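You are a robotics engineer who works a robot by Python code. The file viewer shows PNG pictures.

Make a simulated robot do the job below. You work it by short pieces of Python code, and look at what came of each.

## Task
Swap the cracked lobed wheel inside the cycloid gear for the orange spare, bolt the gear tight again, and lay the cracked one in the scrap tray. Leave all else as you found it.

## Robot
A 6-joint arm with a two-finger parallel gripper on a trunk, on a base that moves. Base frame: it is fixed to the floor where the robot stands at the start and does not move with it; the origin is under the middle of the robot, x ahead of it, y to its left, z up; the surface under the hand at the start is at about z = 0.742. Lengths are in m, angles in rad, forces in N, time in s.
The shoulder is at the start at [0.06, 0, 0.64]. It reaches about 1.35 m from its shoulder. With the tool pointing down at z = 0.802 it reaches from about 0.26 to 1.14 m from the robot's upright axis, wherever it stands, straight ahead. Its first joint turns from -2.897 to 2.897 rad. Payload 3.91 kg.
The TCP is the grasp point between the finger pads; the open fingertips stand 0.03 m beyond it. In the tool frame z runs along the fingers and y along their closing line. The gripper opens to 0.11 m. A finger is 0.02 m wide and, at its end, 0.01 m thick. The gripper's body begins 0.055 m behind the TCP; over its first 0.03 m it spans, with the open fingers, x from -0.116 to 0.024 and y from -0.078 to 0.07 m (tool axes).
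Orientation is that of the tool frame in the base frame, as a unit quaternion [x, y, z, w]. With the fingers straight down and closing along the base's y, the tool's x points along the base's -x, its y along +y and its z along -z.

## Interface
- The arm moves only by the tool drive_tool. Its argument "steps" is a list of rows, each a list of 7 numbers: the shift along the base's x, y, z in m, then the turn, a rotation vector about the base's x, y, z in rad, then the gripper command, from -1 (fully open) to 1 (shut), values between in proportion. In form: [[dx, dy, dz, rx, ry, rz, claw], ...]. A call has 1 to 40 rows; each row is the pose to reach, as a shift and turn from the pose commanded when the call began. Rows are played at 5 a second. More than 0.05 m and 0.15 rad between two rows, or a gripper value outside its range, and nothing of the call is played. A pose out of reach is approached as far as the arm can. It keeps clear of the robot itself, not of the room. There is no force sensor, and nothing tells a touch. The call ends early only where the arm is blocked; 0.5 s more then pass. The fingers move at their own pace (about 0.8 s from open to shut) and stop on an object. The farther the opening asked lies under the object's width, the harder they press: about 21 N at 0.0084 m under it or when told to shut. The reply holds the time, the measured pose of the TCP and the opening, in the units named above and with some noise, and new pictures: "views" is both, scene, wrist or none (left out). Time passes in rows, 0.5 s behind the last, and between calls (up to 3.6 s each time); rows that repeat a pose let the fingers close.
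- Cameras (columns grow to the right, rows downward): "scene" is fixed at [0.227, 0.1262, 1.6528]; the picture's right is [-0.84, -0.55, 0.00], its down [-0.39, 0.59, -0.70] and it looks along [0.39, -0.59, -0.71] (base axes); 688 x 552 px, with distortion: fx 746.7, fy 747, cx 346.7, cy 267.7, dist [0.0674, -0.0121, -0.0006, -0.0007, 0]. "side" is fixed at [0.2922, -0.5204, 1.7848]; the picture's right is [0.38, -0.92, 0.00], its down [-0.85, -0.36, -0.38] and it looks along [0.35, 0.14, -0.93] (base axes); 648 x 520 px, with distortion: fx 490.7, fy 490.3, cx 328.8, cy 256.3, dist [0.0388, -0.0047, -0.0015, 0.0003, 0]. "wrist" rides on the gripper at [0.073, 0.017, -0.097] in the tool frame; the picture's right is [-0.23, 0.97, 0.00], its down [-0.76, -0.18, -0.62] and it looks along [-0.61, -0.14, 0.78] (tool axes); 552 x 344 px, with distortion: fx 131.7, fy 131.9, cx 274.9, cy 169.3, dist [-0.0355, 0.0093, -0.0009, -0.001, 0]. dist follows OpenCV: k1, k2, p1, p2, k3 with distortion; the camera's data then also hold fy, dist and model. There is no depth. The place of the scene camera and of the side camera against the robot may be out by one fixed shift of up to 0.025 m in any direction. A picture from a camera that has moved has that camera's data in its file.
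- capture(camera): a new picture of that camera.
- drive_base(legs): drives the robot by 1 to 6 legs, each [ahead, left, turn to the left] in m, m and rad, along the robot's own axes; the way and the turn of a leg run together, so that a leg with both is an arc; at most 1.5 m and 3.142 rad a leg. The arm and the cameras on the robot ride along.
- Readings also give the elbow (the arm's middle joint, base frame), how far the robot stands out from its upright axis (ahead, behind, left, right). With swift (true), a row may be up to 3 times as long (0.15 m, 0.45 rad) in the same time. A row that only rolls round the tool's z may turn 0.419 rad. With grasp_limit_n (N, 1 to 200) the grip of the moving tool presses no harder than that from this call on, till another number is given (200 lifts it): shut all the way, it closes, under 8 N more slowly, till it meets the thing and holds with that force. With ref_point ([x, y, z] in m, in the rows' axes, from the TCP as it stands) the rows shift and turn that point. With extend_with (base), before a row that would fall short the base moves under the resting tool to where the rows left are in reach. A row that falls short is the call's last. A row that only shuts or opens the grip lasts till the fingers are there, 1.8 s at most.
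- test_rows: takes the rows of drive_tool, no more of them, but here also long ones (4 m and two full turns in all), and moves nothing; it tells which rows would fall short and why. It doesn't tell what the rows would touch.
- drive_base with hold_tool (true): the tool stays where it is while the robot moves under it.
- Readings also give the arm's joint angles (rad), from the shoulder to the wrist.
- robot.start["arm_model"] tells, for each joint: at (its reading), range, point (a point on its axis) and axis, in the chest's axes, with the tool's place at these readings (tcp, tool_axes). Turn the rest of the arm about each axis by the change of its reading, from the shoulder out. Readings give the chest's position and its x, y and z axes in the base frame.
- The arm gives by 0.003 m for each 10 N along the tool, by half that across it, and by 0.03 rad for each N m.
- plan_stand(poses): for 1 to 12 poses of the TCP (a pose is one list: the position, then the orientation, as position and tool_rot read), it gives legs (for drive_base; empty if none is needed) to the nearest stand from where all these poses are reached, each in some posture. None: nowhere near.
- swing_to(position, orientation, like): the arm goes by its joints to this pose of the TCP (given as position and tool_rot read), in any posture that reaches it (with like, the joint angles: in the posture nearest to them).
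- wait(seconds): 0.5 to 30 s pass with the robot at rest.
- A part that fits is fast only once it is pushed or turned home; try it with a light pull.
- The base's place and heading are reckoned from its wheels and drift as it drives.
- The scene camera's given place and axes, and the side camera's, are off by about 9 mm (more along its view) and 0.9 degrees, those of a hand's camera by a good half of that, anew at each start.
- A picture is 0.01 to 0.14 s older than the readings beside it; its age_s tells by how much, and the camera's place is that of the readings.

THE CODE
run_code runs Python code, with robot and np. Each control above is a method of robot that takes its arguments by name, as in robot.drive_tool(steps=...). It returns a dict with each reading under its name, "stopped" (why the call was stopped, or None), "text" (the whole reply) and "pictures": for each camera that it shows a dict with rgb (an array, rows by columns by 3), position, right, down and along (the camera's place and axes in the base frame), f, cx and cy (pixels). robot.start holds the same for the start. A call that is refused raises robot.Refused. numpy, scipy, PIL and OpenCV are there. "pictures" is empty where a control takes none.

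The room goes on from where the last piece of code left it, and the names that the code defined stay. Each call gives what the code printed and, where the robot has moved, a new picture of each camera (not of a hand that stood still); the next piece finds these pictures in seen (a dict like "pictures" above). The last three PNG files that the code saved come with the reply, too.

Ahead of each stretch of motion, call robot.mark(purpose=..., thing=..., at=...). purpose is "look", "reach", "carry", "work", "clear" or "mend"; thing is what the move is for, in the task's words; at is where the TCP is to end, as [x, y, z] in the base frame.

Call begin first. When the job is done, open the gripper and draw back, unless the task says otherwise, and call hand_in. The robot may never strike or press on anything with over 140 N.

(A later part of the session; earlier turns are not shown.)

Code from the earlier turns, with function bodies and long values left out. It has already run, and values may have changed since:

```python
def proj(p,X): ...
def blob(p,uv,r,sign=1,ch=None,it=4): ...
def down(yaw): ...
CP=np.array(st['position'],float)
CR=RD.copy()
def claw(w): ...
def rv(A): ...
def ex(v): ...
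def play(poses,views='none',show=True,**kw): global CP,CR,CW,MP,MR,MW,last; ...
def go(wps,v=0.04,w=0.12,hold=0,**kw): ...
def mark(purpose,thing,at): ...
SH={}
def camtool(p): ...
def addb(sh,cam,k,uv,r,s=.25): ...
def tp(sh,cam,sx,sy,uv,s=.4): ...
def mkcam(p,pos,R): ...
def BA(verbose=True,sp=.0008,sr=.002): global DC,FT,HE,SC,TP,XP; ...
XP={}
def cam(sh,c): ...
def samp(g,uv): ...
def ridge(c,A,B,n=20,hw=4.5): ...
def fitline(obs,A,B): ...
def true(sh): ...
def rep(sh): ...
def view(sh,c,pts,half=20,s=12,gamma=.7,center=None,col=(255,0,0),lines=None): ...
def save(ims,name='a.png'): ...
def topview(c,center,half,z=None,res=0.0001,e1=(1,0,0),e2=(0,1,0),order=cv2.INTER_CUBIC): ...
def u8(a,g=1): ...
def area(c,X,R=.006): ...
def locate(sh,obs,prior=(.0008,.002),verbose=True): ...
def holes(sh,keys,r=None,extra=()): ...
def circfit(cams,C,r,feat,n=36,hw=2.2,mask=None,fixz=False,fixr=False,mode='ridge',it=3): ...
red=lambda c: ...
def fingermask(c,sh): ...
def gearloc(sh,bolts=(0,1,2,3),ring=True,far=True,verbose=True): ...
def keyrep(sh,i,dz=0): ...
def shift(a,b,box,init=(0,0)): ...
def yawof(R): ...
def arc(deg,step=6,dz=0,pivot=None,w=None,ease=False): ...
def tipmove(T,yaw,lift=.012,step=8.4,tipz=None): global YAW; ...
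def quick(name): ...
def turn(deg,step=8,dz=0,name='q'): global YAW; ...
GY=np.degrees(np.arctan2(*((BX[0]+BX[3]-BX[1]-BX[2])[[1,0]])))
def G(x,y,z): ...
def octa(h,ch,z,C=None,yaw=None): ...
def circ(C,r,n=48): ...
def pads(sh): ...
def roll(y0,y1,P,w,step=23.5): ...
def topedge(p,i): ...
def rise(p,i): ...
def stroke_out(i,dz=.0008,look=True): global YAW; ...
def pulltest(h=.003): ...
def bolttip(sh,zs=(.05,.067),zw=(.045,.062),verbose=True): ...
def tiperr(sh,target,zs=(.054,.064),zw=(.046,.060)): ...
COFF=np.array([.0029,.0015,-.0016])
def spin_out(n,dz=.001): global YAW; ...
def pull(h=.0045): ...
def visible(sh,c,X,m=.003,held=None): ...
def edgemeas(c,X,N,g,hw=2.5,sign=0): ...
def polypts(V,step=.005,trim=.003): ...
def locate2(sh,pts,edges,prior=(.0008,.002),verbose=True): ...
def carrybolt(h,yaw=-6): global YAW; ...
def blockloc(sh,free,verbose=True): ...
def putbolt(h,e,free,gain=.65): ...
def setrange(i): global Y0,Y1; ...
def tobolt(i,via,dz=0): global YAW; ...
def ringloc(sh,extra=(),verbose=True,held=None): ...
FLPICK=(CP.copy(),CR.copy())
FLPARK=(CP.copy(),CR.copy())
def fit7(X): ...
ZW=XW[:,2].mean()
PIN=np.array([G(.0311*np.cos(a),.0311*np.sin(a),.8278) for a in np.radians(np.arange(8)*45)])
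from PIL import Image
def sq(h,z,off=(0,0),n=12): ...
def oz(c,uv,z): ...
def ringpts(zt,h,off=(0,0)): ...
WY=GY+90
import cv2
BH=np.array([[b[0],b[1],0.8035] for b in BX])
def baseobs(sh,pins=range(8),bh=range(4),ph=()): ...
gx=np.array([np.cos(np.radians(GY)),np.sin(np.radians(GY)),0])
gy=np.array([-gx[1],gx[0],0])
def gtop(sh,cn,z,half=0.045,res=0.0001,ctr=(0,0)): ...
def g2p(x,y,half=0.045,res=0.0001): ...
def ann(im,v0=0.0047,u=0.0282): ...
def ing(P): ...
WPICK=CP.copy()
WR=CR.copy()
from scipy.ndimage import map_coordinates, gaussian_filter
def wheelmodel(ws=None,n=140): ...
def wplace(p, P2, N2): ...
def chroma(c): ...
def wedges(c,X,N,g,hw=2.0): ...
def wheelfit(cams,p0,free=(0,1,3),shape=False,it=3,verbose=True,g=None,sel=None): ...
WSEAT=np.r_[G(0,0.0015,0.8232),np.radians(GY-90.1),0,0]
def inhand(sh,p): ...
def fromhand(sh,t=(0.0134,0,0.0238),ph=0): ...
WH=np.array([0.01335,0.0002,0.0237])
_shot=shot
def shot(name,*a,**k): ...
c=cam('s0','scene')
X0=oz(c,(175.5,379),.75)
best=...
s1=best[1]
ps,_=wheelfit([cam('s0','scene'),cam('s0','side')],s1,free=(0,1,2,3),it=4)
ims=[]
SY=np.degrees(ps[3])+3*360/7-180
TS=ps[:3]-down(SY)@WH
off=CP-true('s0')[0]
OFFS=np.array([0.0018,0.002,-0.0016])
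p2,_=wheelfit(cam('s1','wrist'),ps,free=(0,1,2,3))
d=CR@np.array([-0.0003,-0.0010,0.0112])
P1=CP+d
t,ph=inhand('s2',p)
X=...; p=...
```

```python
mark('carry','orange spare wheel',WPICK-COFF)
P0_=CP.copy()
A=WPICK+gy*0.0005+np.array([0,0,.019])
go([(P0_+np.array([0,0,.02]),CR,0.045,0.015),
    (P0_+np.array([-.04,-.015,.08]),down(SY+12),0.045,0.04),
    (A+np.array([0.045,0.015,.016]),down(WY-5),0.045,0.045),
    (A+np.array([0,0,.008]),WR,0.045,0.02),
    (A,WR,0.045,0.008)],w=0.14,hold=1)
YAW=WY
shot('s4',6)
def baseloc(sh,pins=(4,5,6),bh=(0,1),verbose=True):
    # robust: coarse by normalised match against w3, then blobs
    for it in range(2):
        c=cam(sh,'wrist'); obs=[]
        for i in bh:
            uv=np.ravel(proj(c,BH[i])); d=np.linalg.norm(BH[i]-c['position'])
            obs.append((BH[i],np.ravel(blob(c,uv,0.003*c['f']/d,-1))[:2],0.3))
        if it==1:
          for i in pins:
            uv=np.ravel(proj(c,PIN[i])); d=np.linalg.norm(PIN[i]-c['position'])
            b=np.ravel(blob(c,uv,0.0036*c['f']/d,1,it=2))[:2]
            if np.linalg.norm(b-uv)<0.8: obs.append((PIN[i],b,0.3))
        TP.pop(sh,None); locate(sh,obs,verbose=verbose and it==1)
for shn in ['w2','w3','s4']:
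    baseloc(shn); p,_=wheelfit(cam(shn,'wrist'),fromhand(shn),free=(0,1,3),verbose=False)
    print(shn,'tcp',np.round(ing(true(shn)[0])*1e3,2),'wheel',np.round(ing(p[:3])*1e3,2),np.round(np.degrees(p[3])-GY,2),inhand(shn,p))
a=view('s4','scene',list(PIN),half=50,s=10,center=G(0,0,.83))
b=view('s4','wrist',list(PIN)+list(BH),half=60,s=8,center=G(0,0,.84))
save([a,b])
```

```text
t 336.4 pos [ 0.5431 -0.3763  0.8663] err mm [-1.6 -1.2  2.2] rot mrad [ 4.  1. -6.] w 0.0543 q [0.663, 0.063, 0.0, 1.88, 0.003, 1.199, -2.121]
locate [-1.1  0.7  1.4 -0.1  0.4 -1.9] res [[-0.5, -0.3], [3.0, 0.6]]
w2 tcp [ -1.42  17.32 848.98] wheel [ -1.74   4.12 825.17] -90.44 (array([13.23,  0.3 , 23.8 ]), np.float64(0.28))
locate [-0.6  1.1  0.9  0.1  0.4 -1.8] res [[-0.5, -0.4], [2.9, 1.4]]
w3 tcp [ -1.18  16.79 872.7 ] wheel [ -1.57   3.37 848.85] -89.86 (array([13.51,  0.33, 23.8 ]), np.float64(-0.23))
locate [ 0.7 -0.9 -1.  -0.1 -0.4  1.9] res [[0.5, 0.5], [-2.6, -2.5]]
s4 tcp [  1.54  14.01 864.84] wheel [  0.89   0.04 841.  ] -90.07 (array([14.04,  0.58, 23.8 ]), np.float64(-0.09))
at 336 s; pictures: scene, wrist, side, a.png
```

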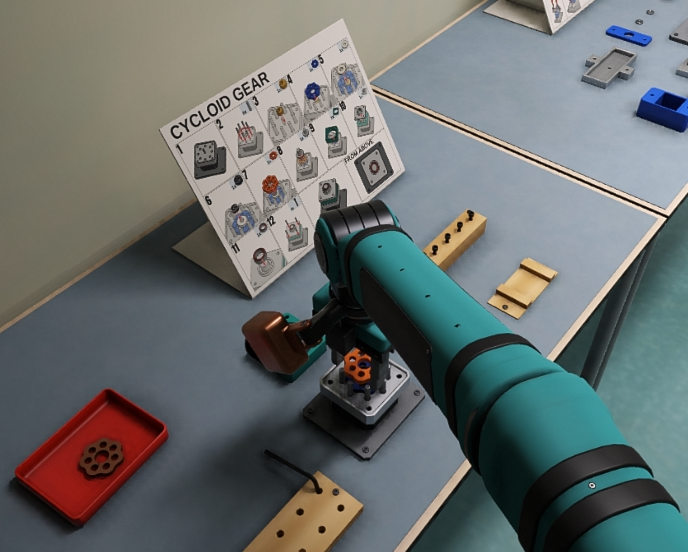

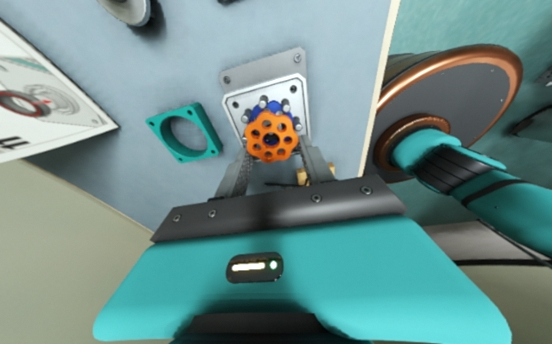

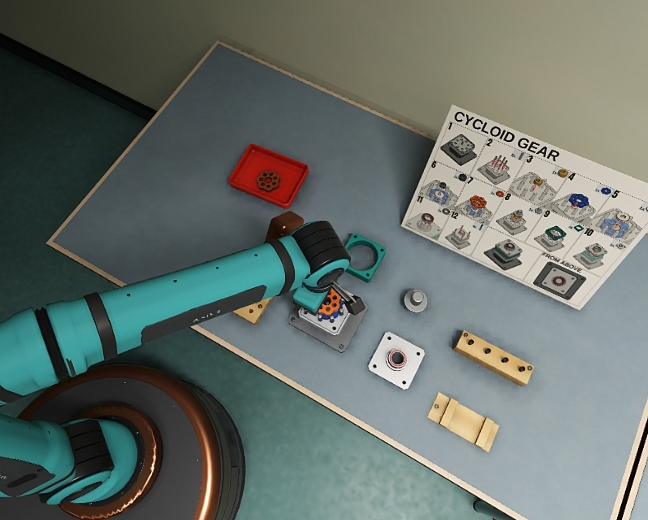

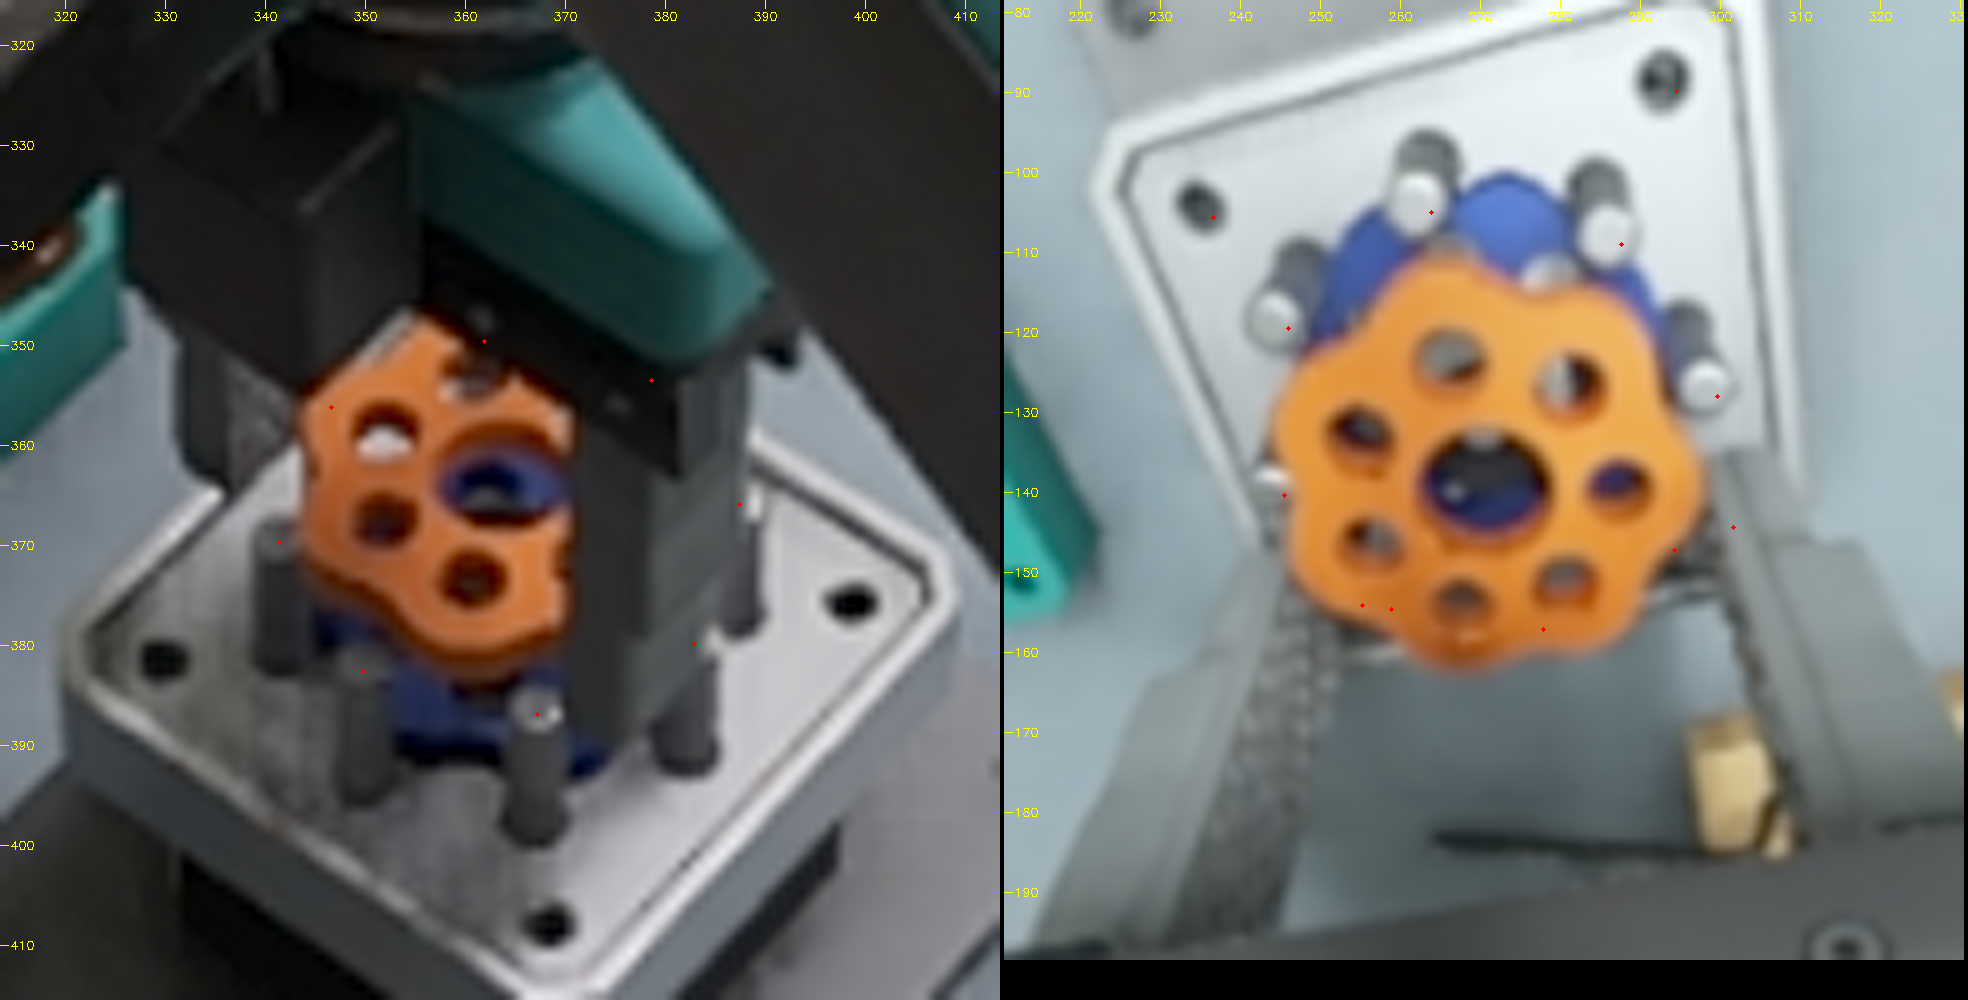

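```python
def gray(im): return (im[...,:3].astype(np.float32)@np.array([.3,.5,.2],np.float32))
def matchpt(c,cr,X,h=0.006,srch=0.004,res=0.0002,Xr=None):
    Xr=X if Xr is None else Xr
    A=gray(topview(cr,Xr,h,z=Xr[2],res=res)); B=gray(topview(c,X,h+srch,z=X[2],res=res))
    M=cv2.matchTemplate(B,A,cv2.TM_CCOEFF_NORMED); _,mx,_,(j,i)=cv2.minMaxLoc(M)
    if not(0<i<M.shape[0]-1 and 0<j<M.shape[1]-1): return X,0
    dj=0.5*(M[i,j-1]-M[i,j+1])/(M[i,j-1]-2*M[i,j]+M[i,j+1]); di=0.5*(M[i-1,j]-M[i+1,j])/(M[i-1,j]-2*M[i,j]+M[i+1,j])
    d=np.array([(j+dj-(M.shape[1]-1)/2)*res,-(i+di-(M.shape[0]-1)/2)*res,0])
    return X+d,mx
def matchloc(sh,ref,LM,thr=0.85,verbose=True,prior=(0.0015,0.002)):
    TP.pop(sh,None); cr=cam(ref,'wrist')
    for it in range(2):
        c=cam(sh,'wrist'); obs=[]; sc=[]
        for X,h in LM:
            Y,s=matchpt(c,cr,X,h,srch=0.004 if it==0 else 0.002); sc.append(round(s,2))
            if s>thr: obs.append((X,np.ravel(proj(c,Y)),0.2))
        TP.pop(sh,None); locate(sh,obs,prior=prior,verbose=verbose and it==1)
    if verbose: print(sc)
LM84=[(BH[0],.006),(BH[1],.006)]+[(PIN[i],.0045) for i in (4,5,6,7)]+[(G(sx*.042,-.042,.806),.006) for sx in(-1,1)]+[(XP['G1'],.006)]
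for shn in ['w2','w3','s4']:
    matchloc(shn,'w1' if shn=='w2' else 'w0',LM84); p,_=wheelfit(cam(shn,'wrist'),fromhand(shn),free=(0,1,3),verbose=False)
    print(shn,'tcp',np.round(ing(true(shn)[0])*1e3,2),'wheel',np.round(ing(p[:3])*1e3,2),np.round(np.degrees(p[3])-GY,2),inhand(shn,p))
    q,_=wheelfit(cam(shn,'scene'),p,free=(0,1,3),verbose=False); print('   scene',np.round(ing(q[:3])*1e3,2),np.round(np.degrees(q[3])-GY,2))
```

```text
locate [ 0.2 -2.1 -0.5 -0.1 -0.   0.3] res [[-0.0, 0.0], [-0.1, 0.0], [0.0, -0.0], [-0.0, -0.0], [0.0, 0.0], [0.0, -0.0], [-0.0, 0.0], [-0.0, -0.0], [0.1, -0.0]]
[1.0, 1.0, 0.97, 0.99, 0.99, 0.99, 0.99, 0.99, 0.96]
w2 tcp [  0.16  14.73 847.08] wheel [ -0.12   1.53 823.26] -90.31 (array([13.23,  0.3 , 23.8 ]), np.float64(0.27))
   scene [ -0.36   1.73 823.26] -90.16
locate [ 0.1 -1.  -1.3  0.2 -0.4  0.1] res [[-0.0, 0.0], [0.1, 0.1], [-0.2, -0.0], [0.1, -0.1], [0.0, -0.1], [-0.0, 0.0], [0.0, -0.0], [0.1, 0.0], [-0.1, 0.0]]
[0.99, 1.0, 0.97, 0.98, 0.99, 0.98, 0.99, 0.99, 0.96]
w3 tcp [ -0.2   14.88 870.51] wheel [ -0.54   1.46 846.66] -89.74 (array([13.51,  0.32, 23.8 ]), np.float64(-0.24))
   scene [ -0.18   1.38 846.66] -89.78
locate [-0.7  0.6 -1.   0.1 -0.2 -0.3] res [[-0.0, -0.0], [-0.0, 0.0], [-0.1, 0.0], [0.1, -0.1], [-0.0, -0.0], [0.1, 0.0], [0.0, 0.0], [-0.0, 0.0]]
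[1.0, 1.0, 0.99, 0.98, 0.98, 0.98, 0.99, 0.98, 0.85]
s4 tcp [  0.01  15.32 864.8 ] wheel [ -0.67   1.36 840.95] -90.2 (array([14.04,  0.58, 23.8 ]), np.float64(-0.08))
   scene [ -0.5    2.55 840.95] -90.14
at 336 s; pictures: none, as the robot has not moved
```

```python
P1=CP+gx*0.00025+gy*0.0002+np.array([0,0,-0.0088])
go([(P1,CR,0.045)],v=0.003,hold=0)
def wrep(shn,ref):
    matchloc(shn,ref,LM84,verbose=False); p,_=wheelfit(cam(shn,'wrist'),fromhand(shn),free=(0,1,3),verbose=False)
    print(shn,'tcp',np.round(ing(true(shn)[0])*1e3,2),'wheel',np.round(ing(p[:3])*1e3,2),np.round(np.degrees(p[3])-GY,2),inhand(shn,p),'cmd-true',np.round((SH[shn]['CP']-true(shn)[0])*1e3,1))
    p2,_=wheelfit(cam(shn,'wrist'),p,free=(0,1,2,3,4,5),verbose=False); print('   free',inhand(shn,p2),np.round(np.degrees(p2[4:]),1))
    return p
wrep('s4','w0')
shot('s5',5); wrep('s5','w1')
a=view('s5','scene',list(PIN),half=50,s=10,center=G(0,0,.83))
b=view('s5','wrist',list(PIN)+list(BH),half=60,s=8,center=G(0,0,.83))
save([a,b])
```

```text
t 337.5 pos [ 0.5437 -0.3762  0.8582] err mm [-1.2 -1.2  2.9] rot mrad [ 4.  1. -6.] w 0.0543 q [0.663, 0.066, 0.0, 1.89, 0.003, 1.185, -2.119]
s4 tcp [  0.01  15.32 864.8 ] wheel [ -0.67   1.36 840.95] -90.2 (array([14.04,  0.58, 23.8 ]), np.float64(-0.08)) cmd-true [ 2.5  2.1 -0.7]
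   free (array([13.64,  0.47, 25.21]), np.float64(-0.05)) [ 4. -2.]
s5 tcp [  0.9   15.54 858.25] wheel [  0.21   1.62 834.4 ] -90.16 (array([14.02,  0.58, 23.8 ]), np.float64(-0.2)) cmd-true [ 1.9  2.1 -3. ]
   free (array([13.62,  0.48, 25.23]), np.float64(-0.18)) [ 4.1 -3.1]
at 337 s; pictures: scene, wrist, side, a.png
```

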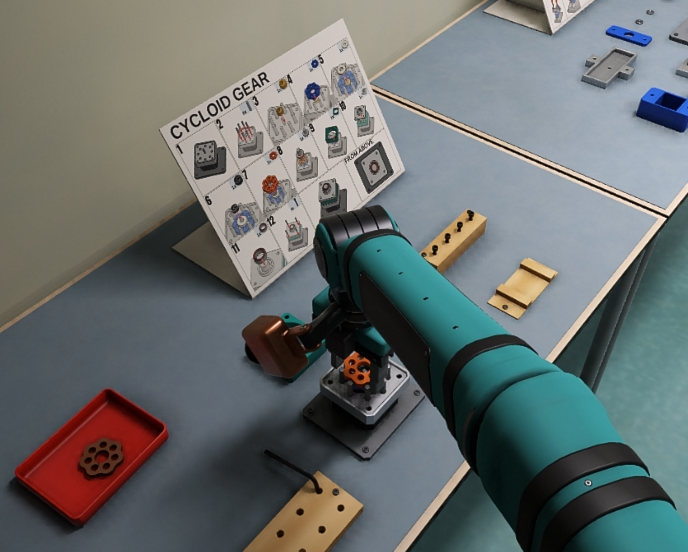

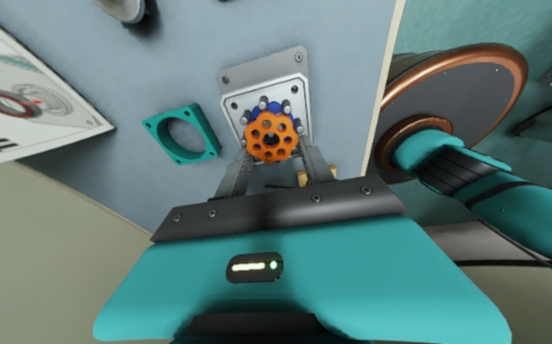

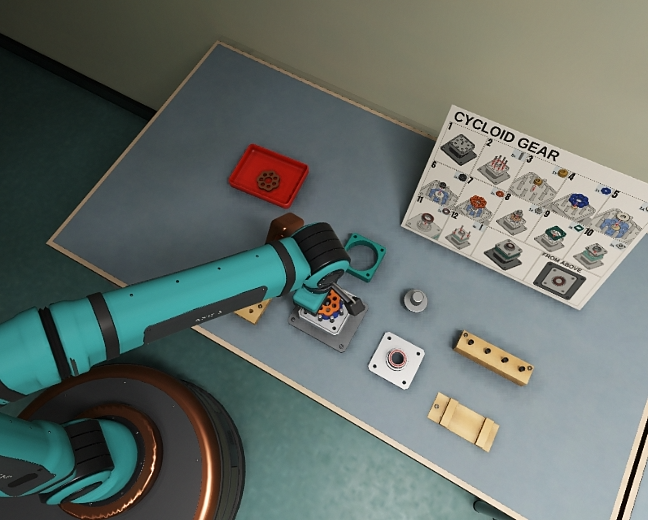

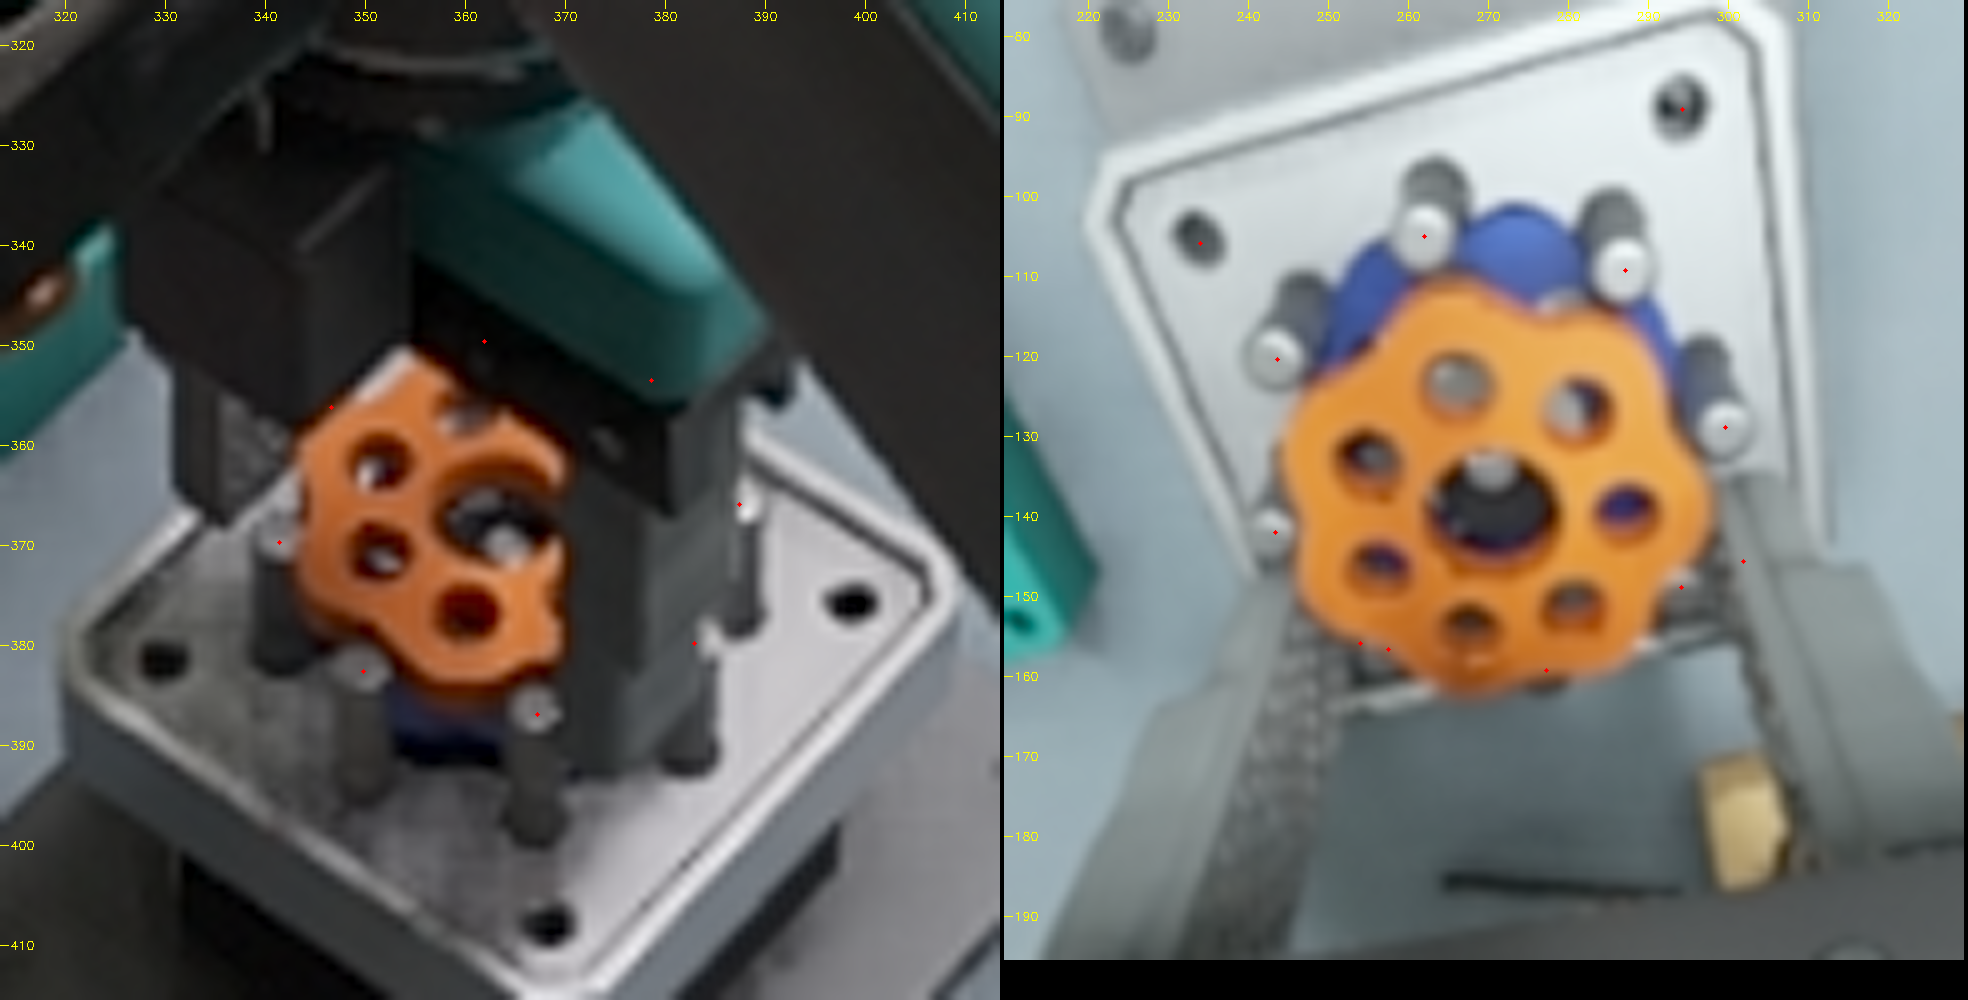

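```python
def imshift(A,B,box,s=8,up=8):
    x0,y0,x1,y1=box
    a=cv2.resize(gray(A[y0:y1,x0:x1]),None,fx=up,fy=up,interpolation=cv2.INTER_CUBIC)
    b=cv2.resize(gray(B[y0-s:y1+s,x0-s:x1+s]),None,fx=up,fy=up,interpolation=cv2.INTER_CUBIC)
    M=cv2.matchTemplate(b,a,cv2.TM_CCOEFF_NORMED); _,mx,_,(j,i)=cv2.minMaxLoc(M)
    return np.array([j/up-s,i/up-s]),round(mx,3)
def handmove(a,b,box,X,cn='scene'):
    d,sc=imshift(cam(a,cn)['rgb'],cam(b,cn)['rgb'],box); c=cam(a,cn)
    J=np.array([np.ravel(proj(c,X+e*1e-3))-np.ravel(proj(c,X)) for e in (gx,gy,np.array([0,0,1.]))]).T
    return d,sc,J
X=G(0,.015,.90)
for box in [(332,310,378,345),(250,318,290,365)]:
    print(handmove('s4','s5',box,X))
print(handmove('s4','s5',(296,280,335,305),X,'side'))
for n in ['w0','w1','w2','w3','s4','s5']:
    s=SH[n]; print(n,np.round((s['CP']-s['MP'])*1e3,1),np.round((s['CP']-true(n)[0])*1e3,1),np.round(rv(true(n)[1]@s['CR'].T)*1e3,1))
matchloc('s5','s4',LM84); print(np.round(ing(true('s5')[0])*1e3,2))
```

```text
(array([-0.5,  4. ]), 0.992, array([[-0.6156, -0.4963,  0.001 ],
       [-0.3897,  0.4814, -0.4998]]))
(array([0.125, 4.   ]), 0.969, array([[-0.6156, -0.4963,  0.001 ],
       [-0.3897,  0.4814, -0.4998]]))
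(array([0., 1.]), 0.964, array([[ 0.265 , -0.4612, -0.0167],
       [-0.4413, -0.2468, -0.1677]]))
w0 [ 0.4  1.8 -0.6] [ 2.8  1.9 -0.8] [ 6.3  0.2 -0.1]
w1 [ 1.9  1.1 -1.4] [ 2.7  2.  -2.1] [ 0.9 -0.9 -0.8]
w2 [ 2.1  0.5 -0.9] [ 2.4  2.2 -2. ] [ 1.  -1.1 -0.7]
w3 [1.9 1.3 0.1] [ 2.7  2.  -0.4] [3.7 0.5 0.3]
s4 [ 1.6  1.2 -2.2] [ 2.5  2.1 -0.7] [ 3.5  0.7 -5. ]
s5 [ 1.2  1.2 -2.9] [ 1.9  2.1 -3. ] [ 4.3  0.7 -6.2]
locate [-0.4  0.2  0.1 -0.2 -0.1  1.6] res [[-0.0, -0.0], [0.0, -0.1], [0.1, -0.2], [-0.0, 0.1], [-0.1, -0.0], [-0.0, 0.1], [-0.1, 0.0], [0.1, 0.0]]
[1.0, 0.99, 0.98, 0.99, 0.99, 0.98, 0.99, 0.99, 0.84]
[  0.58  15.68 857.65]
at 337 s; pictures: none, as the robot has not moved
```

```python
P1=CP.copy(); P1[2]=WPICK[2]-0.0003; P1-=gx*0.0002
go([(P1,CR,0.045)],v=0.003,hold=0)
shot('s6',5); p=wrep('s6','w1')
print(handmove('w2','s6',(332,320,378,355),X)[:2])
for cn in ['scene','side']:
    q,_=wheelfit(cam('s6',cn),WSEAT,free=(0,1,3),verbose=False); print(cn,np.round(ing(q[:3])*1e3,2),np.round(np.degrees(q[3])-GY,2))
a=view('s6','scene',list(PIN),half=50,s=10,center=G(0,0,.82))
b=view('s6','wrist',list(PIN)+list(BH),half=60,s=8,center=G(0,0,.82))
save([a,b])
```

```text
t 338.5 pos [ 0.5438 -0.3765  0.8485] err mm [-0.9 -1.5  3.7] rot mrad [ 0.  0. -6.] w 0.0543 q [0.661, 0.07, 0.0, 1.904, 0.0, 1.164, -2.117]
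s6 tcp [  0.53  15.44 848.38] wheel [ -0.     1.69 824.58] -89.94 (array([13.75,  0.48, 23.8 ]), np.float64(-0.35)) cmd-true [ 2.1  2.2 -3.6]
   free (array([13.36,  0.43, 24.78]), np.float64(-0.11)) [ 0.5 -1.7]
(array([-0.875, -0.5  ]), 0.994)
scene [  0.1    2.41 823.2 ] -90.22
side [ -0.28   2.39 823.2 ] -90.37
at 339 s; pictures: scene, wrist, side, a.png
```

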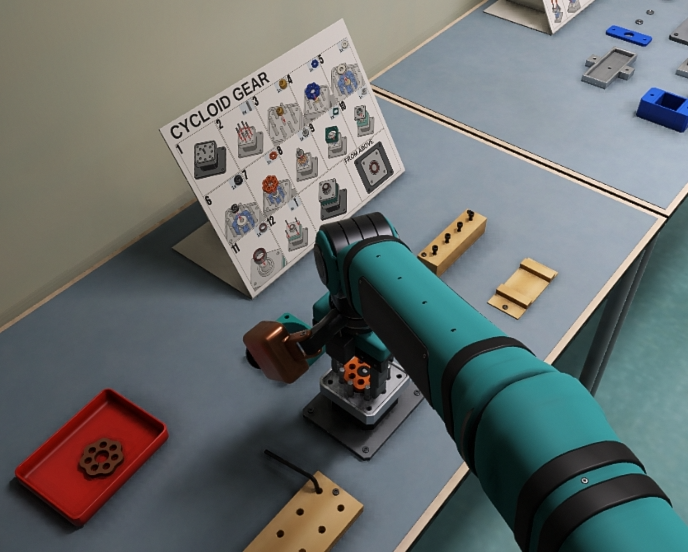

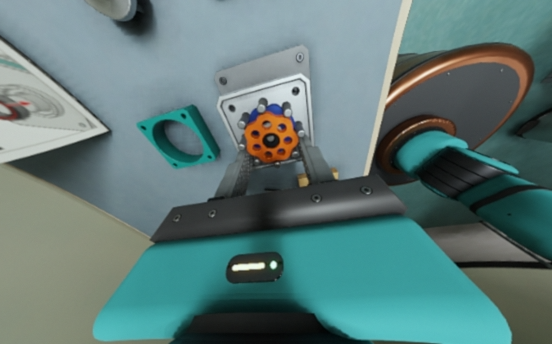

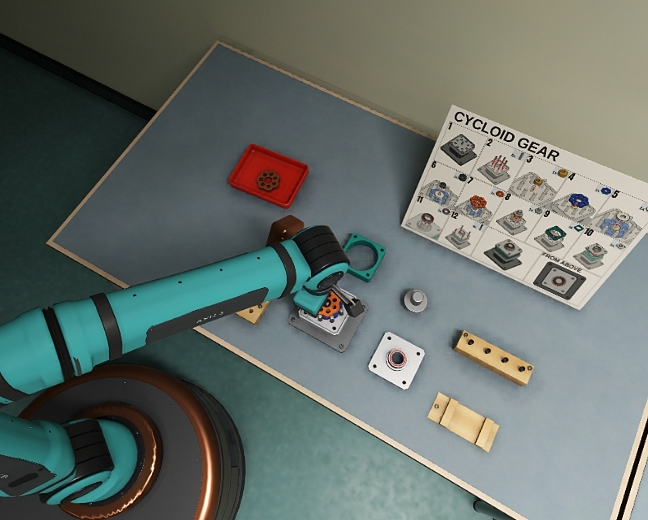

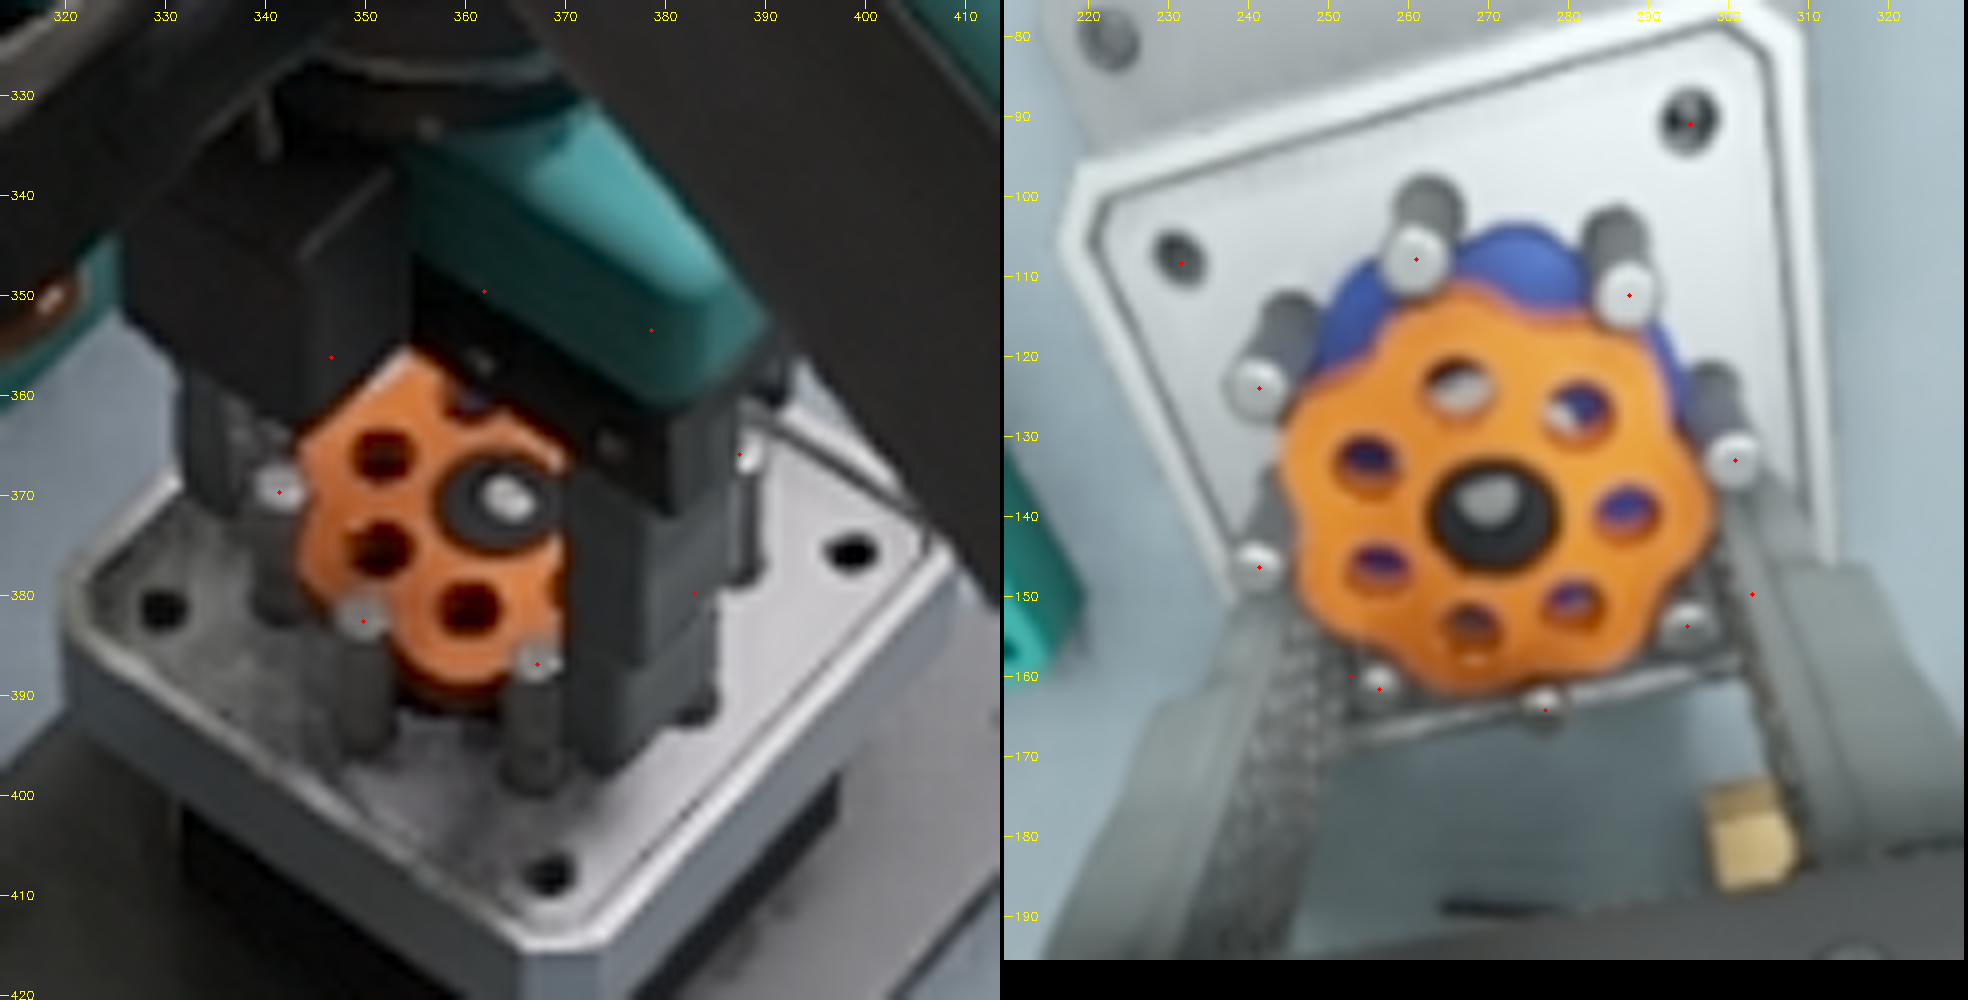

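```python
mark('work','orange spare wheel',CP-COFF)
P0_=CP.copy()
play([(P0_+np.array([0,0,-.0012]),CR,0.045),(P0_+np.array([0,0,-.0024]),CR,0.045)])
shot('s7',4); wrep('s7','w1')
print(handmove('s6','s7',(332,320,378,355),X)[:2])
mark('clear','orange spare wheel',P0_+np.array([0,0,.03]))
play([(P0_+np.array([0,0,.0008]),CR,0.045),(P0_+np.array([0,0,.0015]),CR,0.064)],show=False)
go([(P0_+np.array([0,0,.026]),CR,0.064)],v=0.015)
shot('s8',5)
matchloc('s8','w0',LM84)
for cn in ['wrist','scene','side']:
    q,_=wheelfit(cam('s8',cn),WSEAT,free=(0,1,3),verbose=False); print(cn,np.round(ing(q[:3])*1e3,2),np.round(np.degrees(q[3])-GY,2))
q,_=wheelfit([cam('s8','wrist'),cam('s8','scene')],WSEAT,free=(0,1,2,3,4,5)); print(np.round(ing(q[:3])*1e3,2))
q,_=wheelfit([cam('w0','wrist'),cam('w0','scene')],WSEAT,free=(0,1,2,3,4,5)); print(np.round(ing(q[:3])*1e3,2))
save([view('s8','scene',list(PIN),half=35,s=13,center=G(0,0,.82)),view('w0','scene',list(PIN),half=35,s=13,center=G(0,0,.82))])
save([ann(gtop('s8','wrist',ZW)),ann(gtop('w0','wrist',ZW))],'b.png')
```

```text
t 339.1 pos [ 0.5438 -0.3765  0.8482] err mm [-0.9 -1.5  5.8] rot mrad [-1.  1. -6.] w 0.0543 q [0.661, 0.072, 0.0, 1.902, 0.0, 1.166, -2.117]
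s7 tcp [  0.53  15.52 848.  ] wheel [ -0.04   1.74 824.21] -89.99 (array([13.76,  0.46, 23.8 ]), np.float64(-0.32)) cmd-true [ 2.1  2.1 -5.6]
   free (array([13.44,  0.4 , 24.71]), np.float64(-0.11)) [ 1.  -1.5]
(array([-0.25,  0.25]), 0.996)
t 341.0 pos [ 0.543  -0.3759  0.8714] err mm [-1.7 -0.9  0.6] rot mrad [-1.  1.  3.] w 0.0644 q [0.661, 0.058, 0.0, 1.874, 0.0, 1.21, -2.126]
locate [-0.2  0.4 -0.6 -0.3 -0.2 -0.1] res [[-0.0, -0.1], [-0.0, 0.0], [-0.0, 0.0], [-0.0, -0.0], [0.1, 0.0], [0.1, 0.2], [-0.0, -0.0], [-0.0, -0.0], [-0.0, 0.0]]
[0.99, 1.0, 0.97, 0.99, 0.98, 0.98, 0.99, 0.98, 0.94]
wrist [ -0.05   1.84 823.2 ] -90.31
scene [  0.3    2.17 823.2 ] -90.26
side [ -0.19   1.9  823.2 ] -90.54
wheel [ 0.5408 -0.3905  0.8229] phase [-96.58   0.89  -0.25] n 494 med 0.19 {}
[  0.14   1.97 822.94]
wheel [ 0.5405 -0.3909  0.823 ] phase [-96.39   0.61   0.27] n 499 med 0.2 {}
[ -0.08   1.53 823.04]
at 341 s; pictures: scene, wrist, side, a.png, b.png
```

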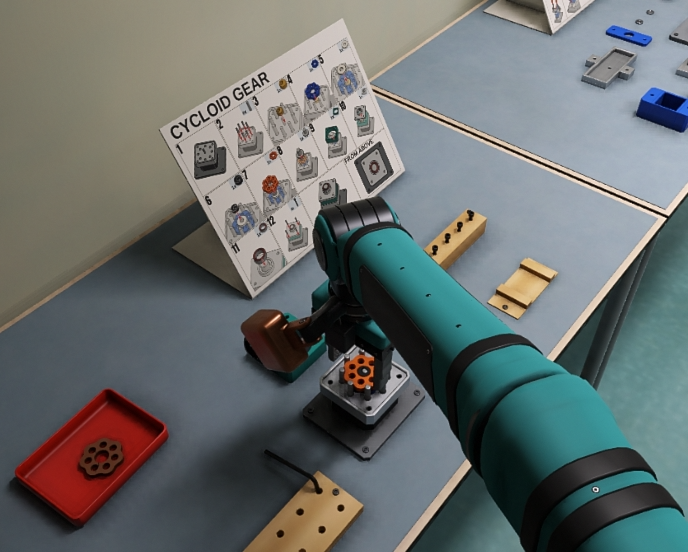

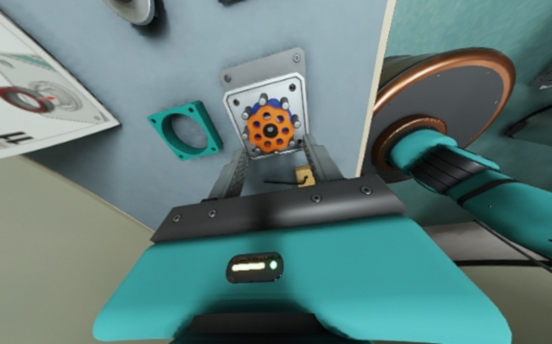

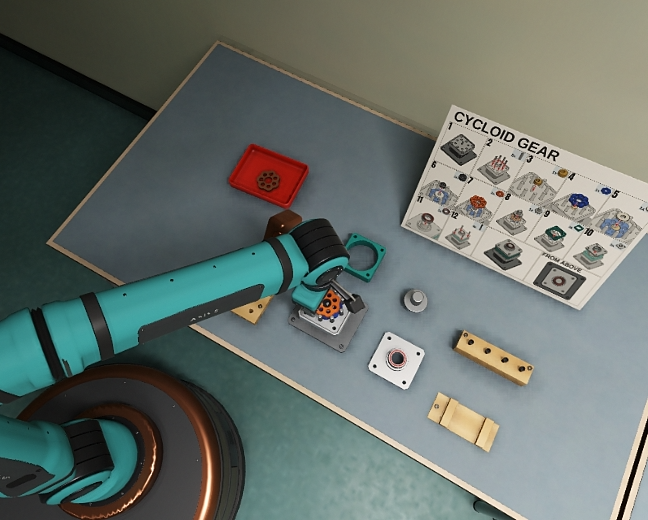

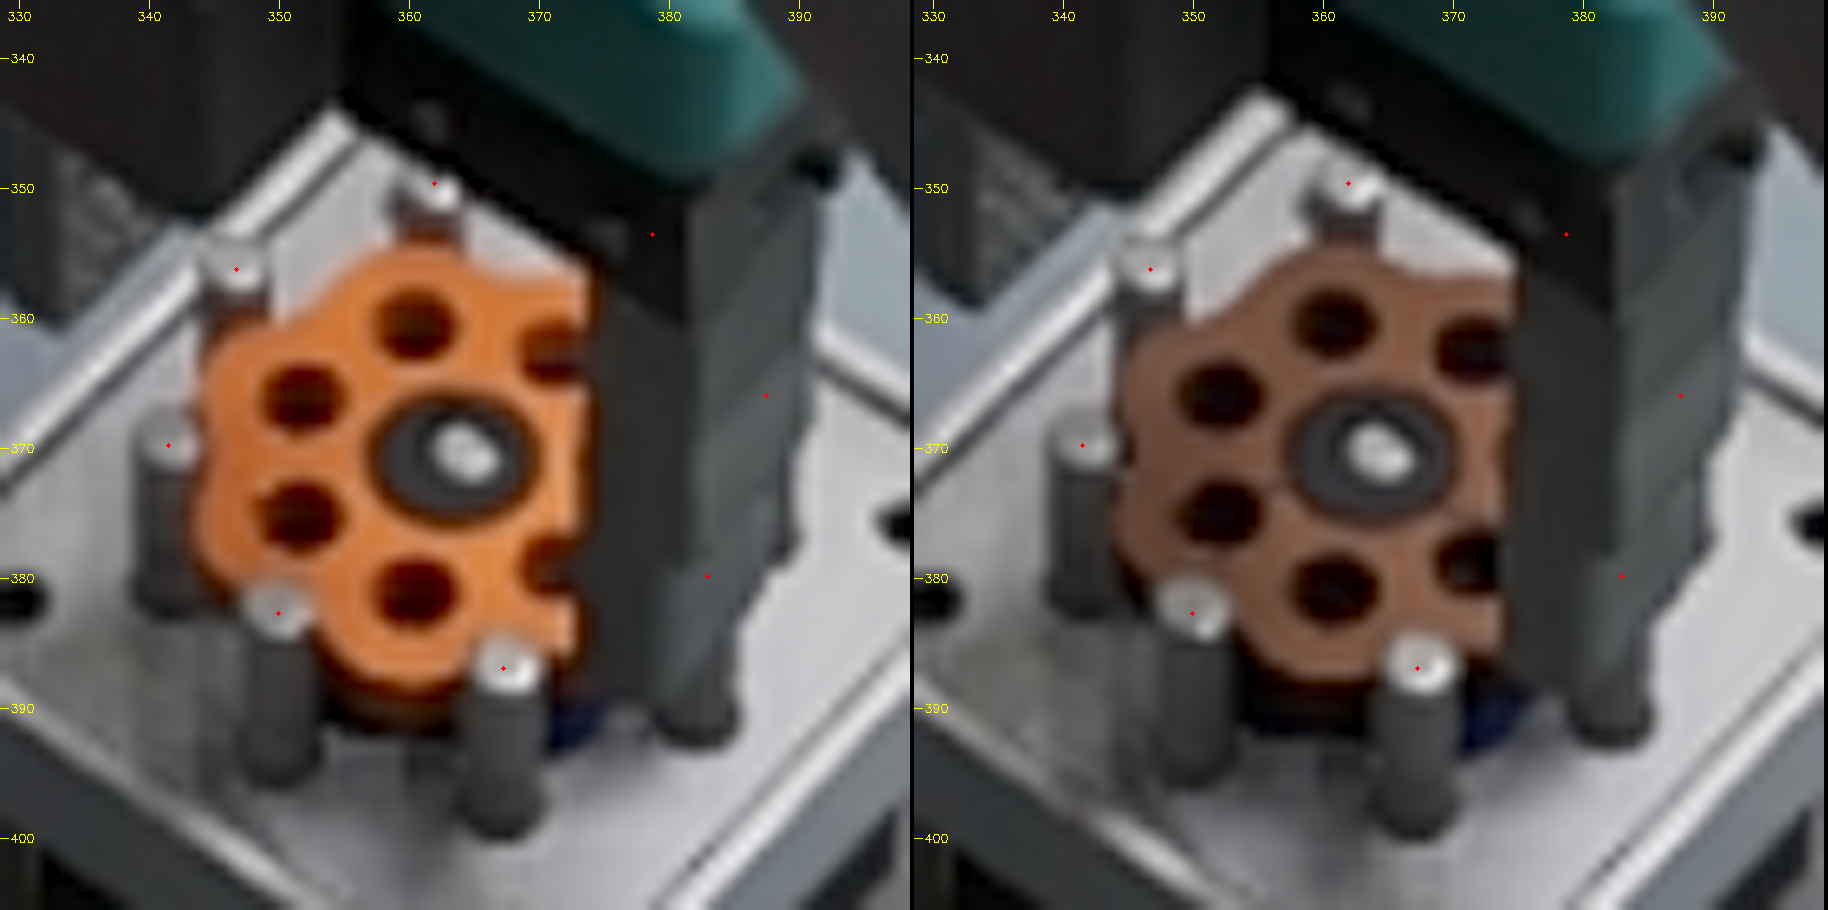

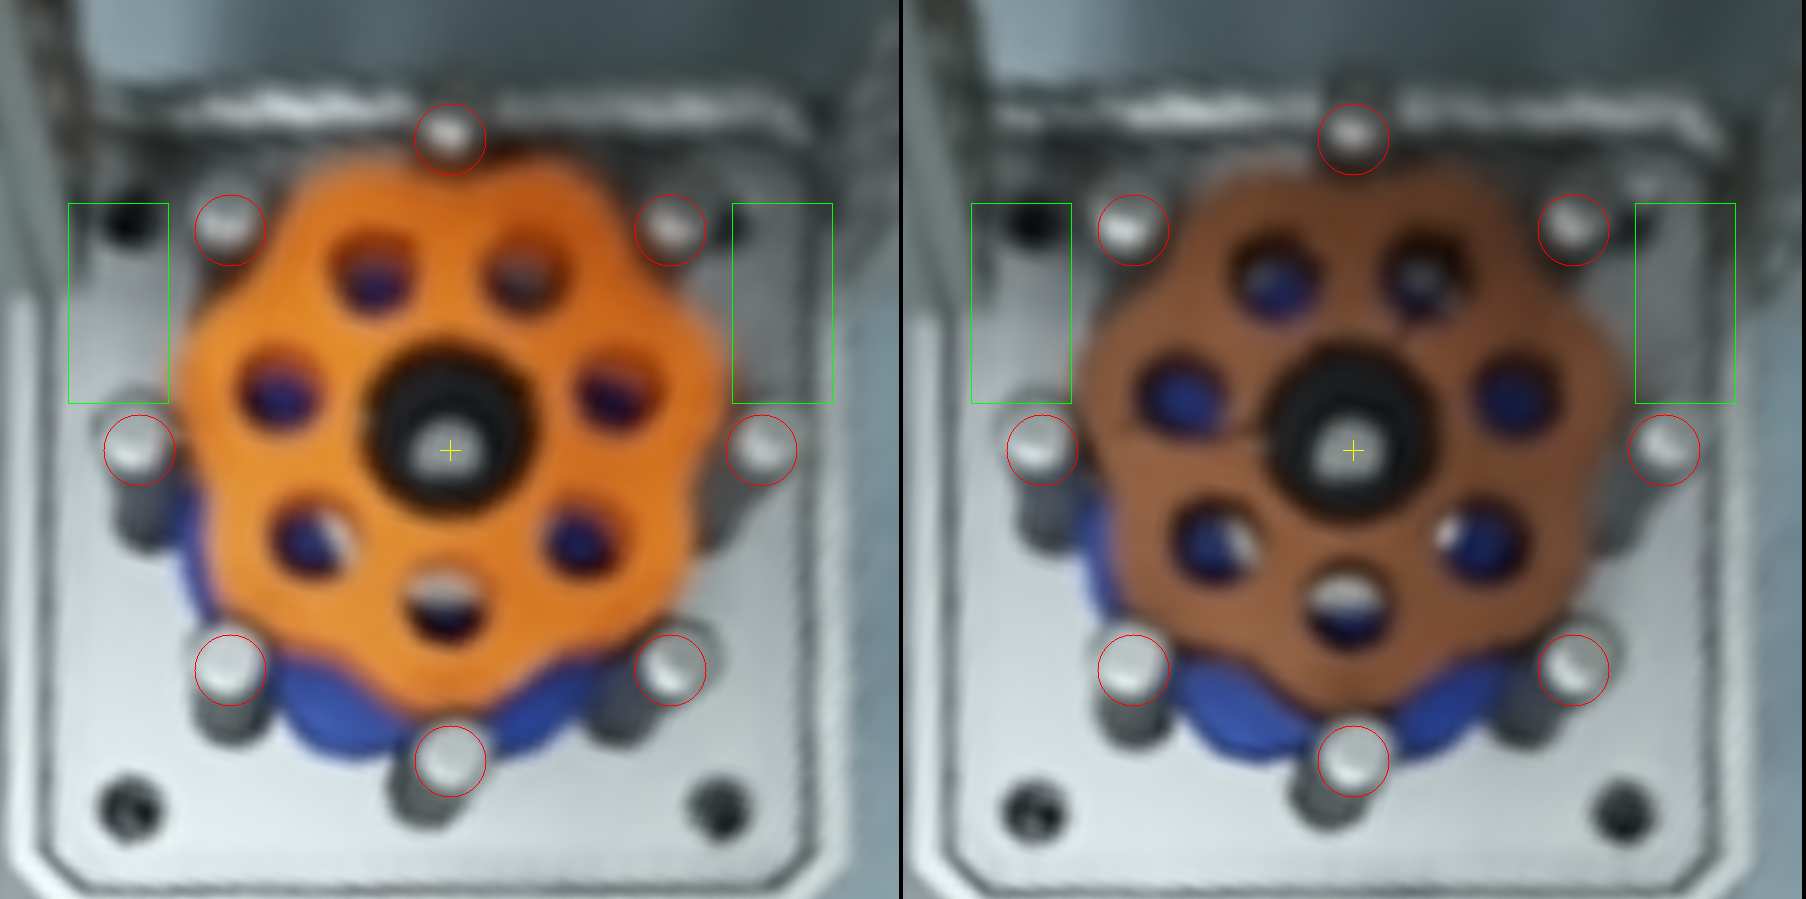

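```python
print(FLPICK,FLPARK)
for n in ['f0','f1','f2','f3','f4','f5','f6']:
    print(n,np.round(SH[n]['CP'],4),SH[n]['CW'],SH[n]['MW'],np.round(true(n)[0],4),n in TP, np.round(np.degrees(rv(SH[n]['CR']@down(GY).T)),2))
FP=np.array([0.635,-0.555,0.775])
for cn in ['scene','side']:
    uv=np.ravel(proj(cam('s8',cn),FP)).astype(int); print(cn,imshift(cam('r0' if cn=='side' else 'w4',cn)['rgb'],cam('s8',cn)['rgb'],(uv[0]-12,uv[1]-14,uv[0]+12,uv[1]+12)))
save([view(n,'wrist',[true(n)[0]],half=45,s=7,center=true(n)[0]-np.array([0,0,.04])) for n in ['f2','f3','f5']])
save([view('f3','scene',[G(0,0,.86)],half=40,s=10,center=G(0,0,.86)),view('s8','scene',[FP],half=30,s=13,center=FP)],'b.png')
```

```text
(array([ 0.543 , -0.3909,  0.8657]), array([[-0.9939,  0.11  ,  0.    ],
       [ 0.11  ,  0.9939,  0.    ],
       [ 0.    ,  0.    , -1.    ]])) (array([ 0.6379, -0.5535,  0.8001]), array([[-0.9939,  0.11  ,  0.    ],
       [ 0.11  ,  0.9939,  0.    ],
       [ 0.    ,  0.    , -1.    ]]))
f0 [ 0.5433 -0.3909  0.9034] 0.045 0.0452 [ 0.5414 -0.3937  0.9048] True [ 0.  0. -0.]
f1 [ 0.543  -0.3905  0.8657] 0.032 0.0324 [ 0.5403 -0.3917  0.8677] True [ 0.  0. -0.]
f2 [ 0.543  -0.3909  0.8657] 0.008 0.0234 [ 0.5403 -0.3923  0.8675] True [ 0.  0. -0.]
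f3 [ 0.543  -0.3909  0.9077] 0.008 0.0234 [ 0.5398 -0.3923  0.9095] True [ 0.  0. -0.]
f4 [ 0.6379 -0.5535  0.8124] 0.008 0.0234 [ 0.6352 -0.555   0.8134] False [ 0.  0. -0.]
f5 [ 0.6379 -0.5535  0.8001] 0.008 0.0234 [ 0.6347 -0.5545  0.8048] False [ 0.  0. -0.]
f6 [ 0.6379 -0.5535  0.8001] 0.034 0.0343 [ 0.6357 -0.5547  0.8003] False [ 0.  0. -0.]
scene (array([ 8., -8.]), 0.518)
side (array([0., 0.]), 0.998)
at 341 s; pictures: a.png, b.png
```

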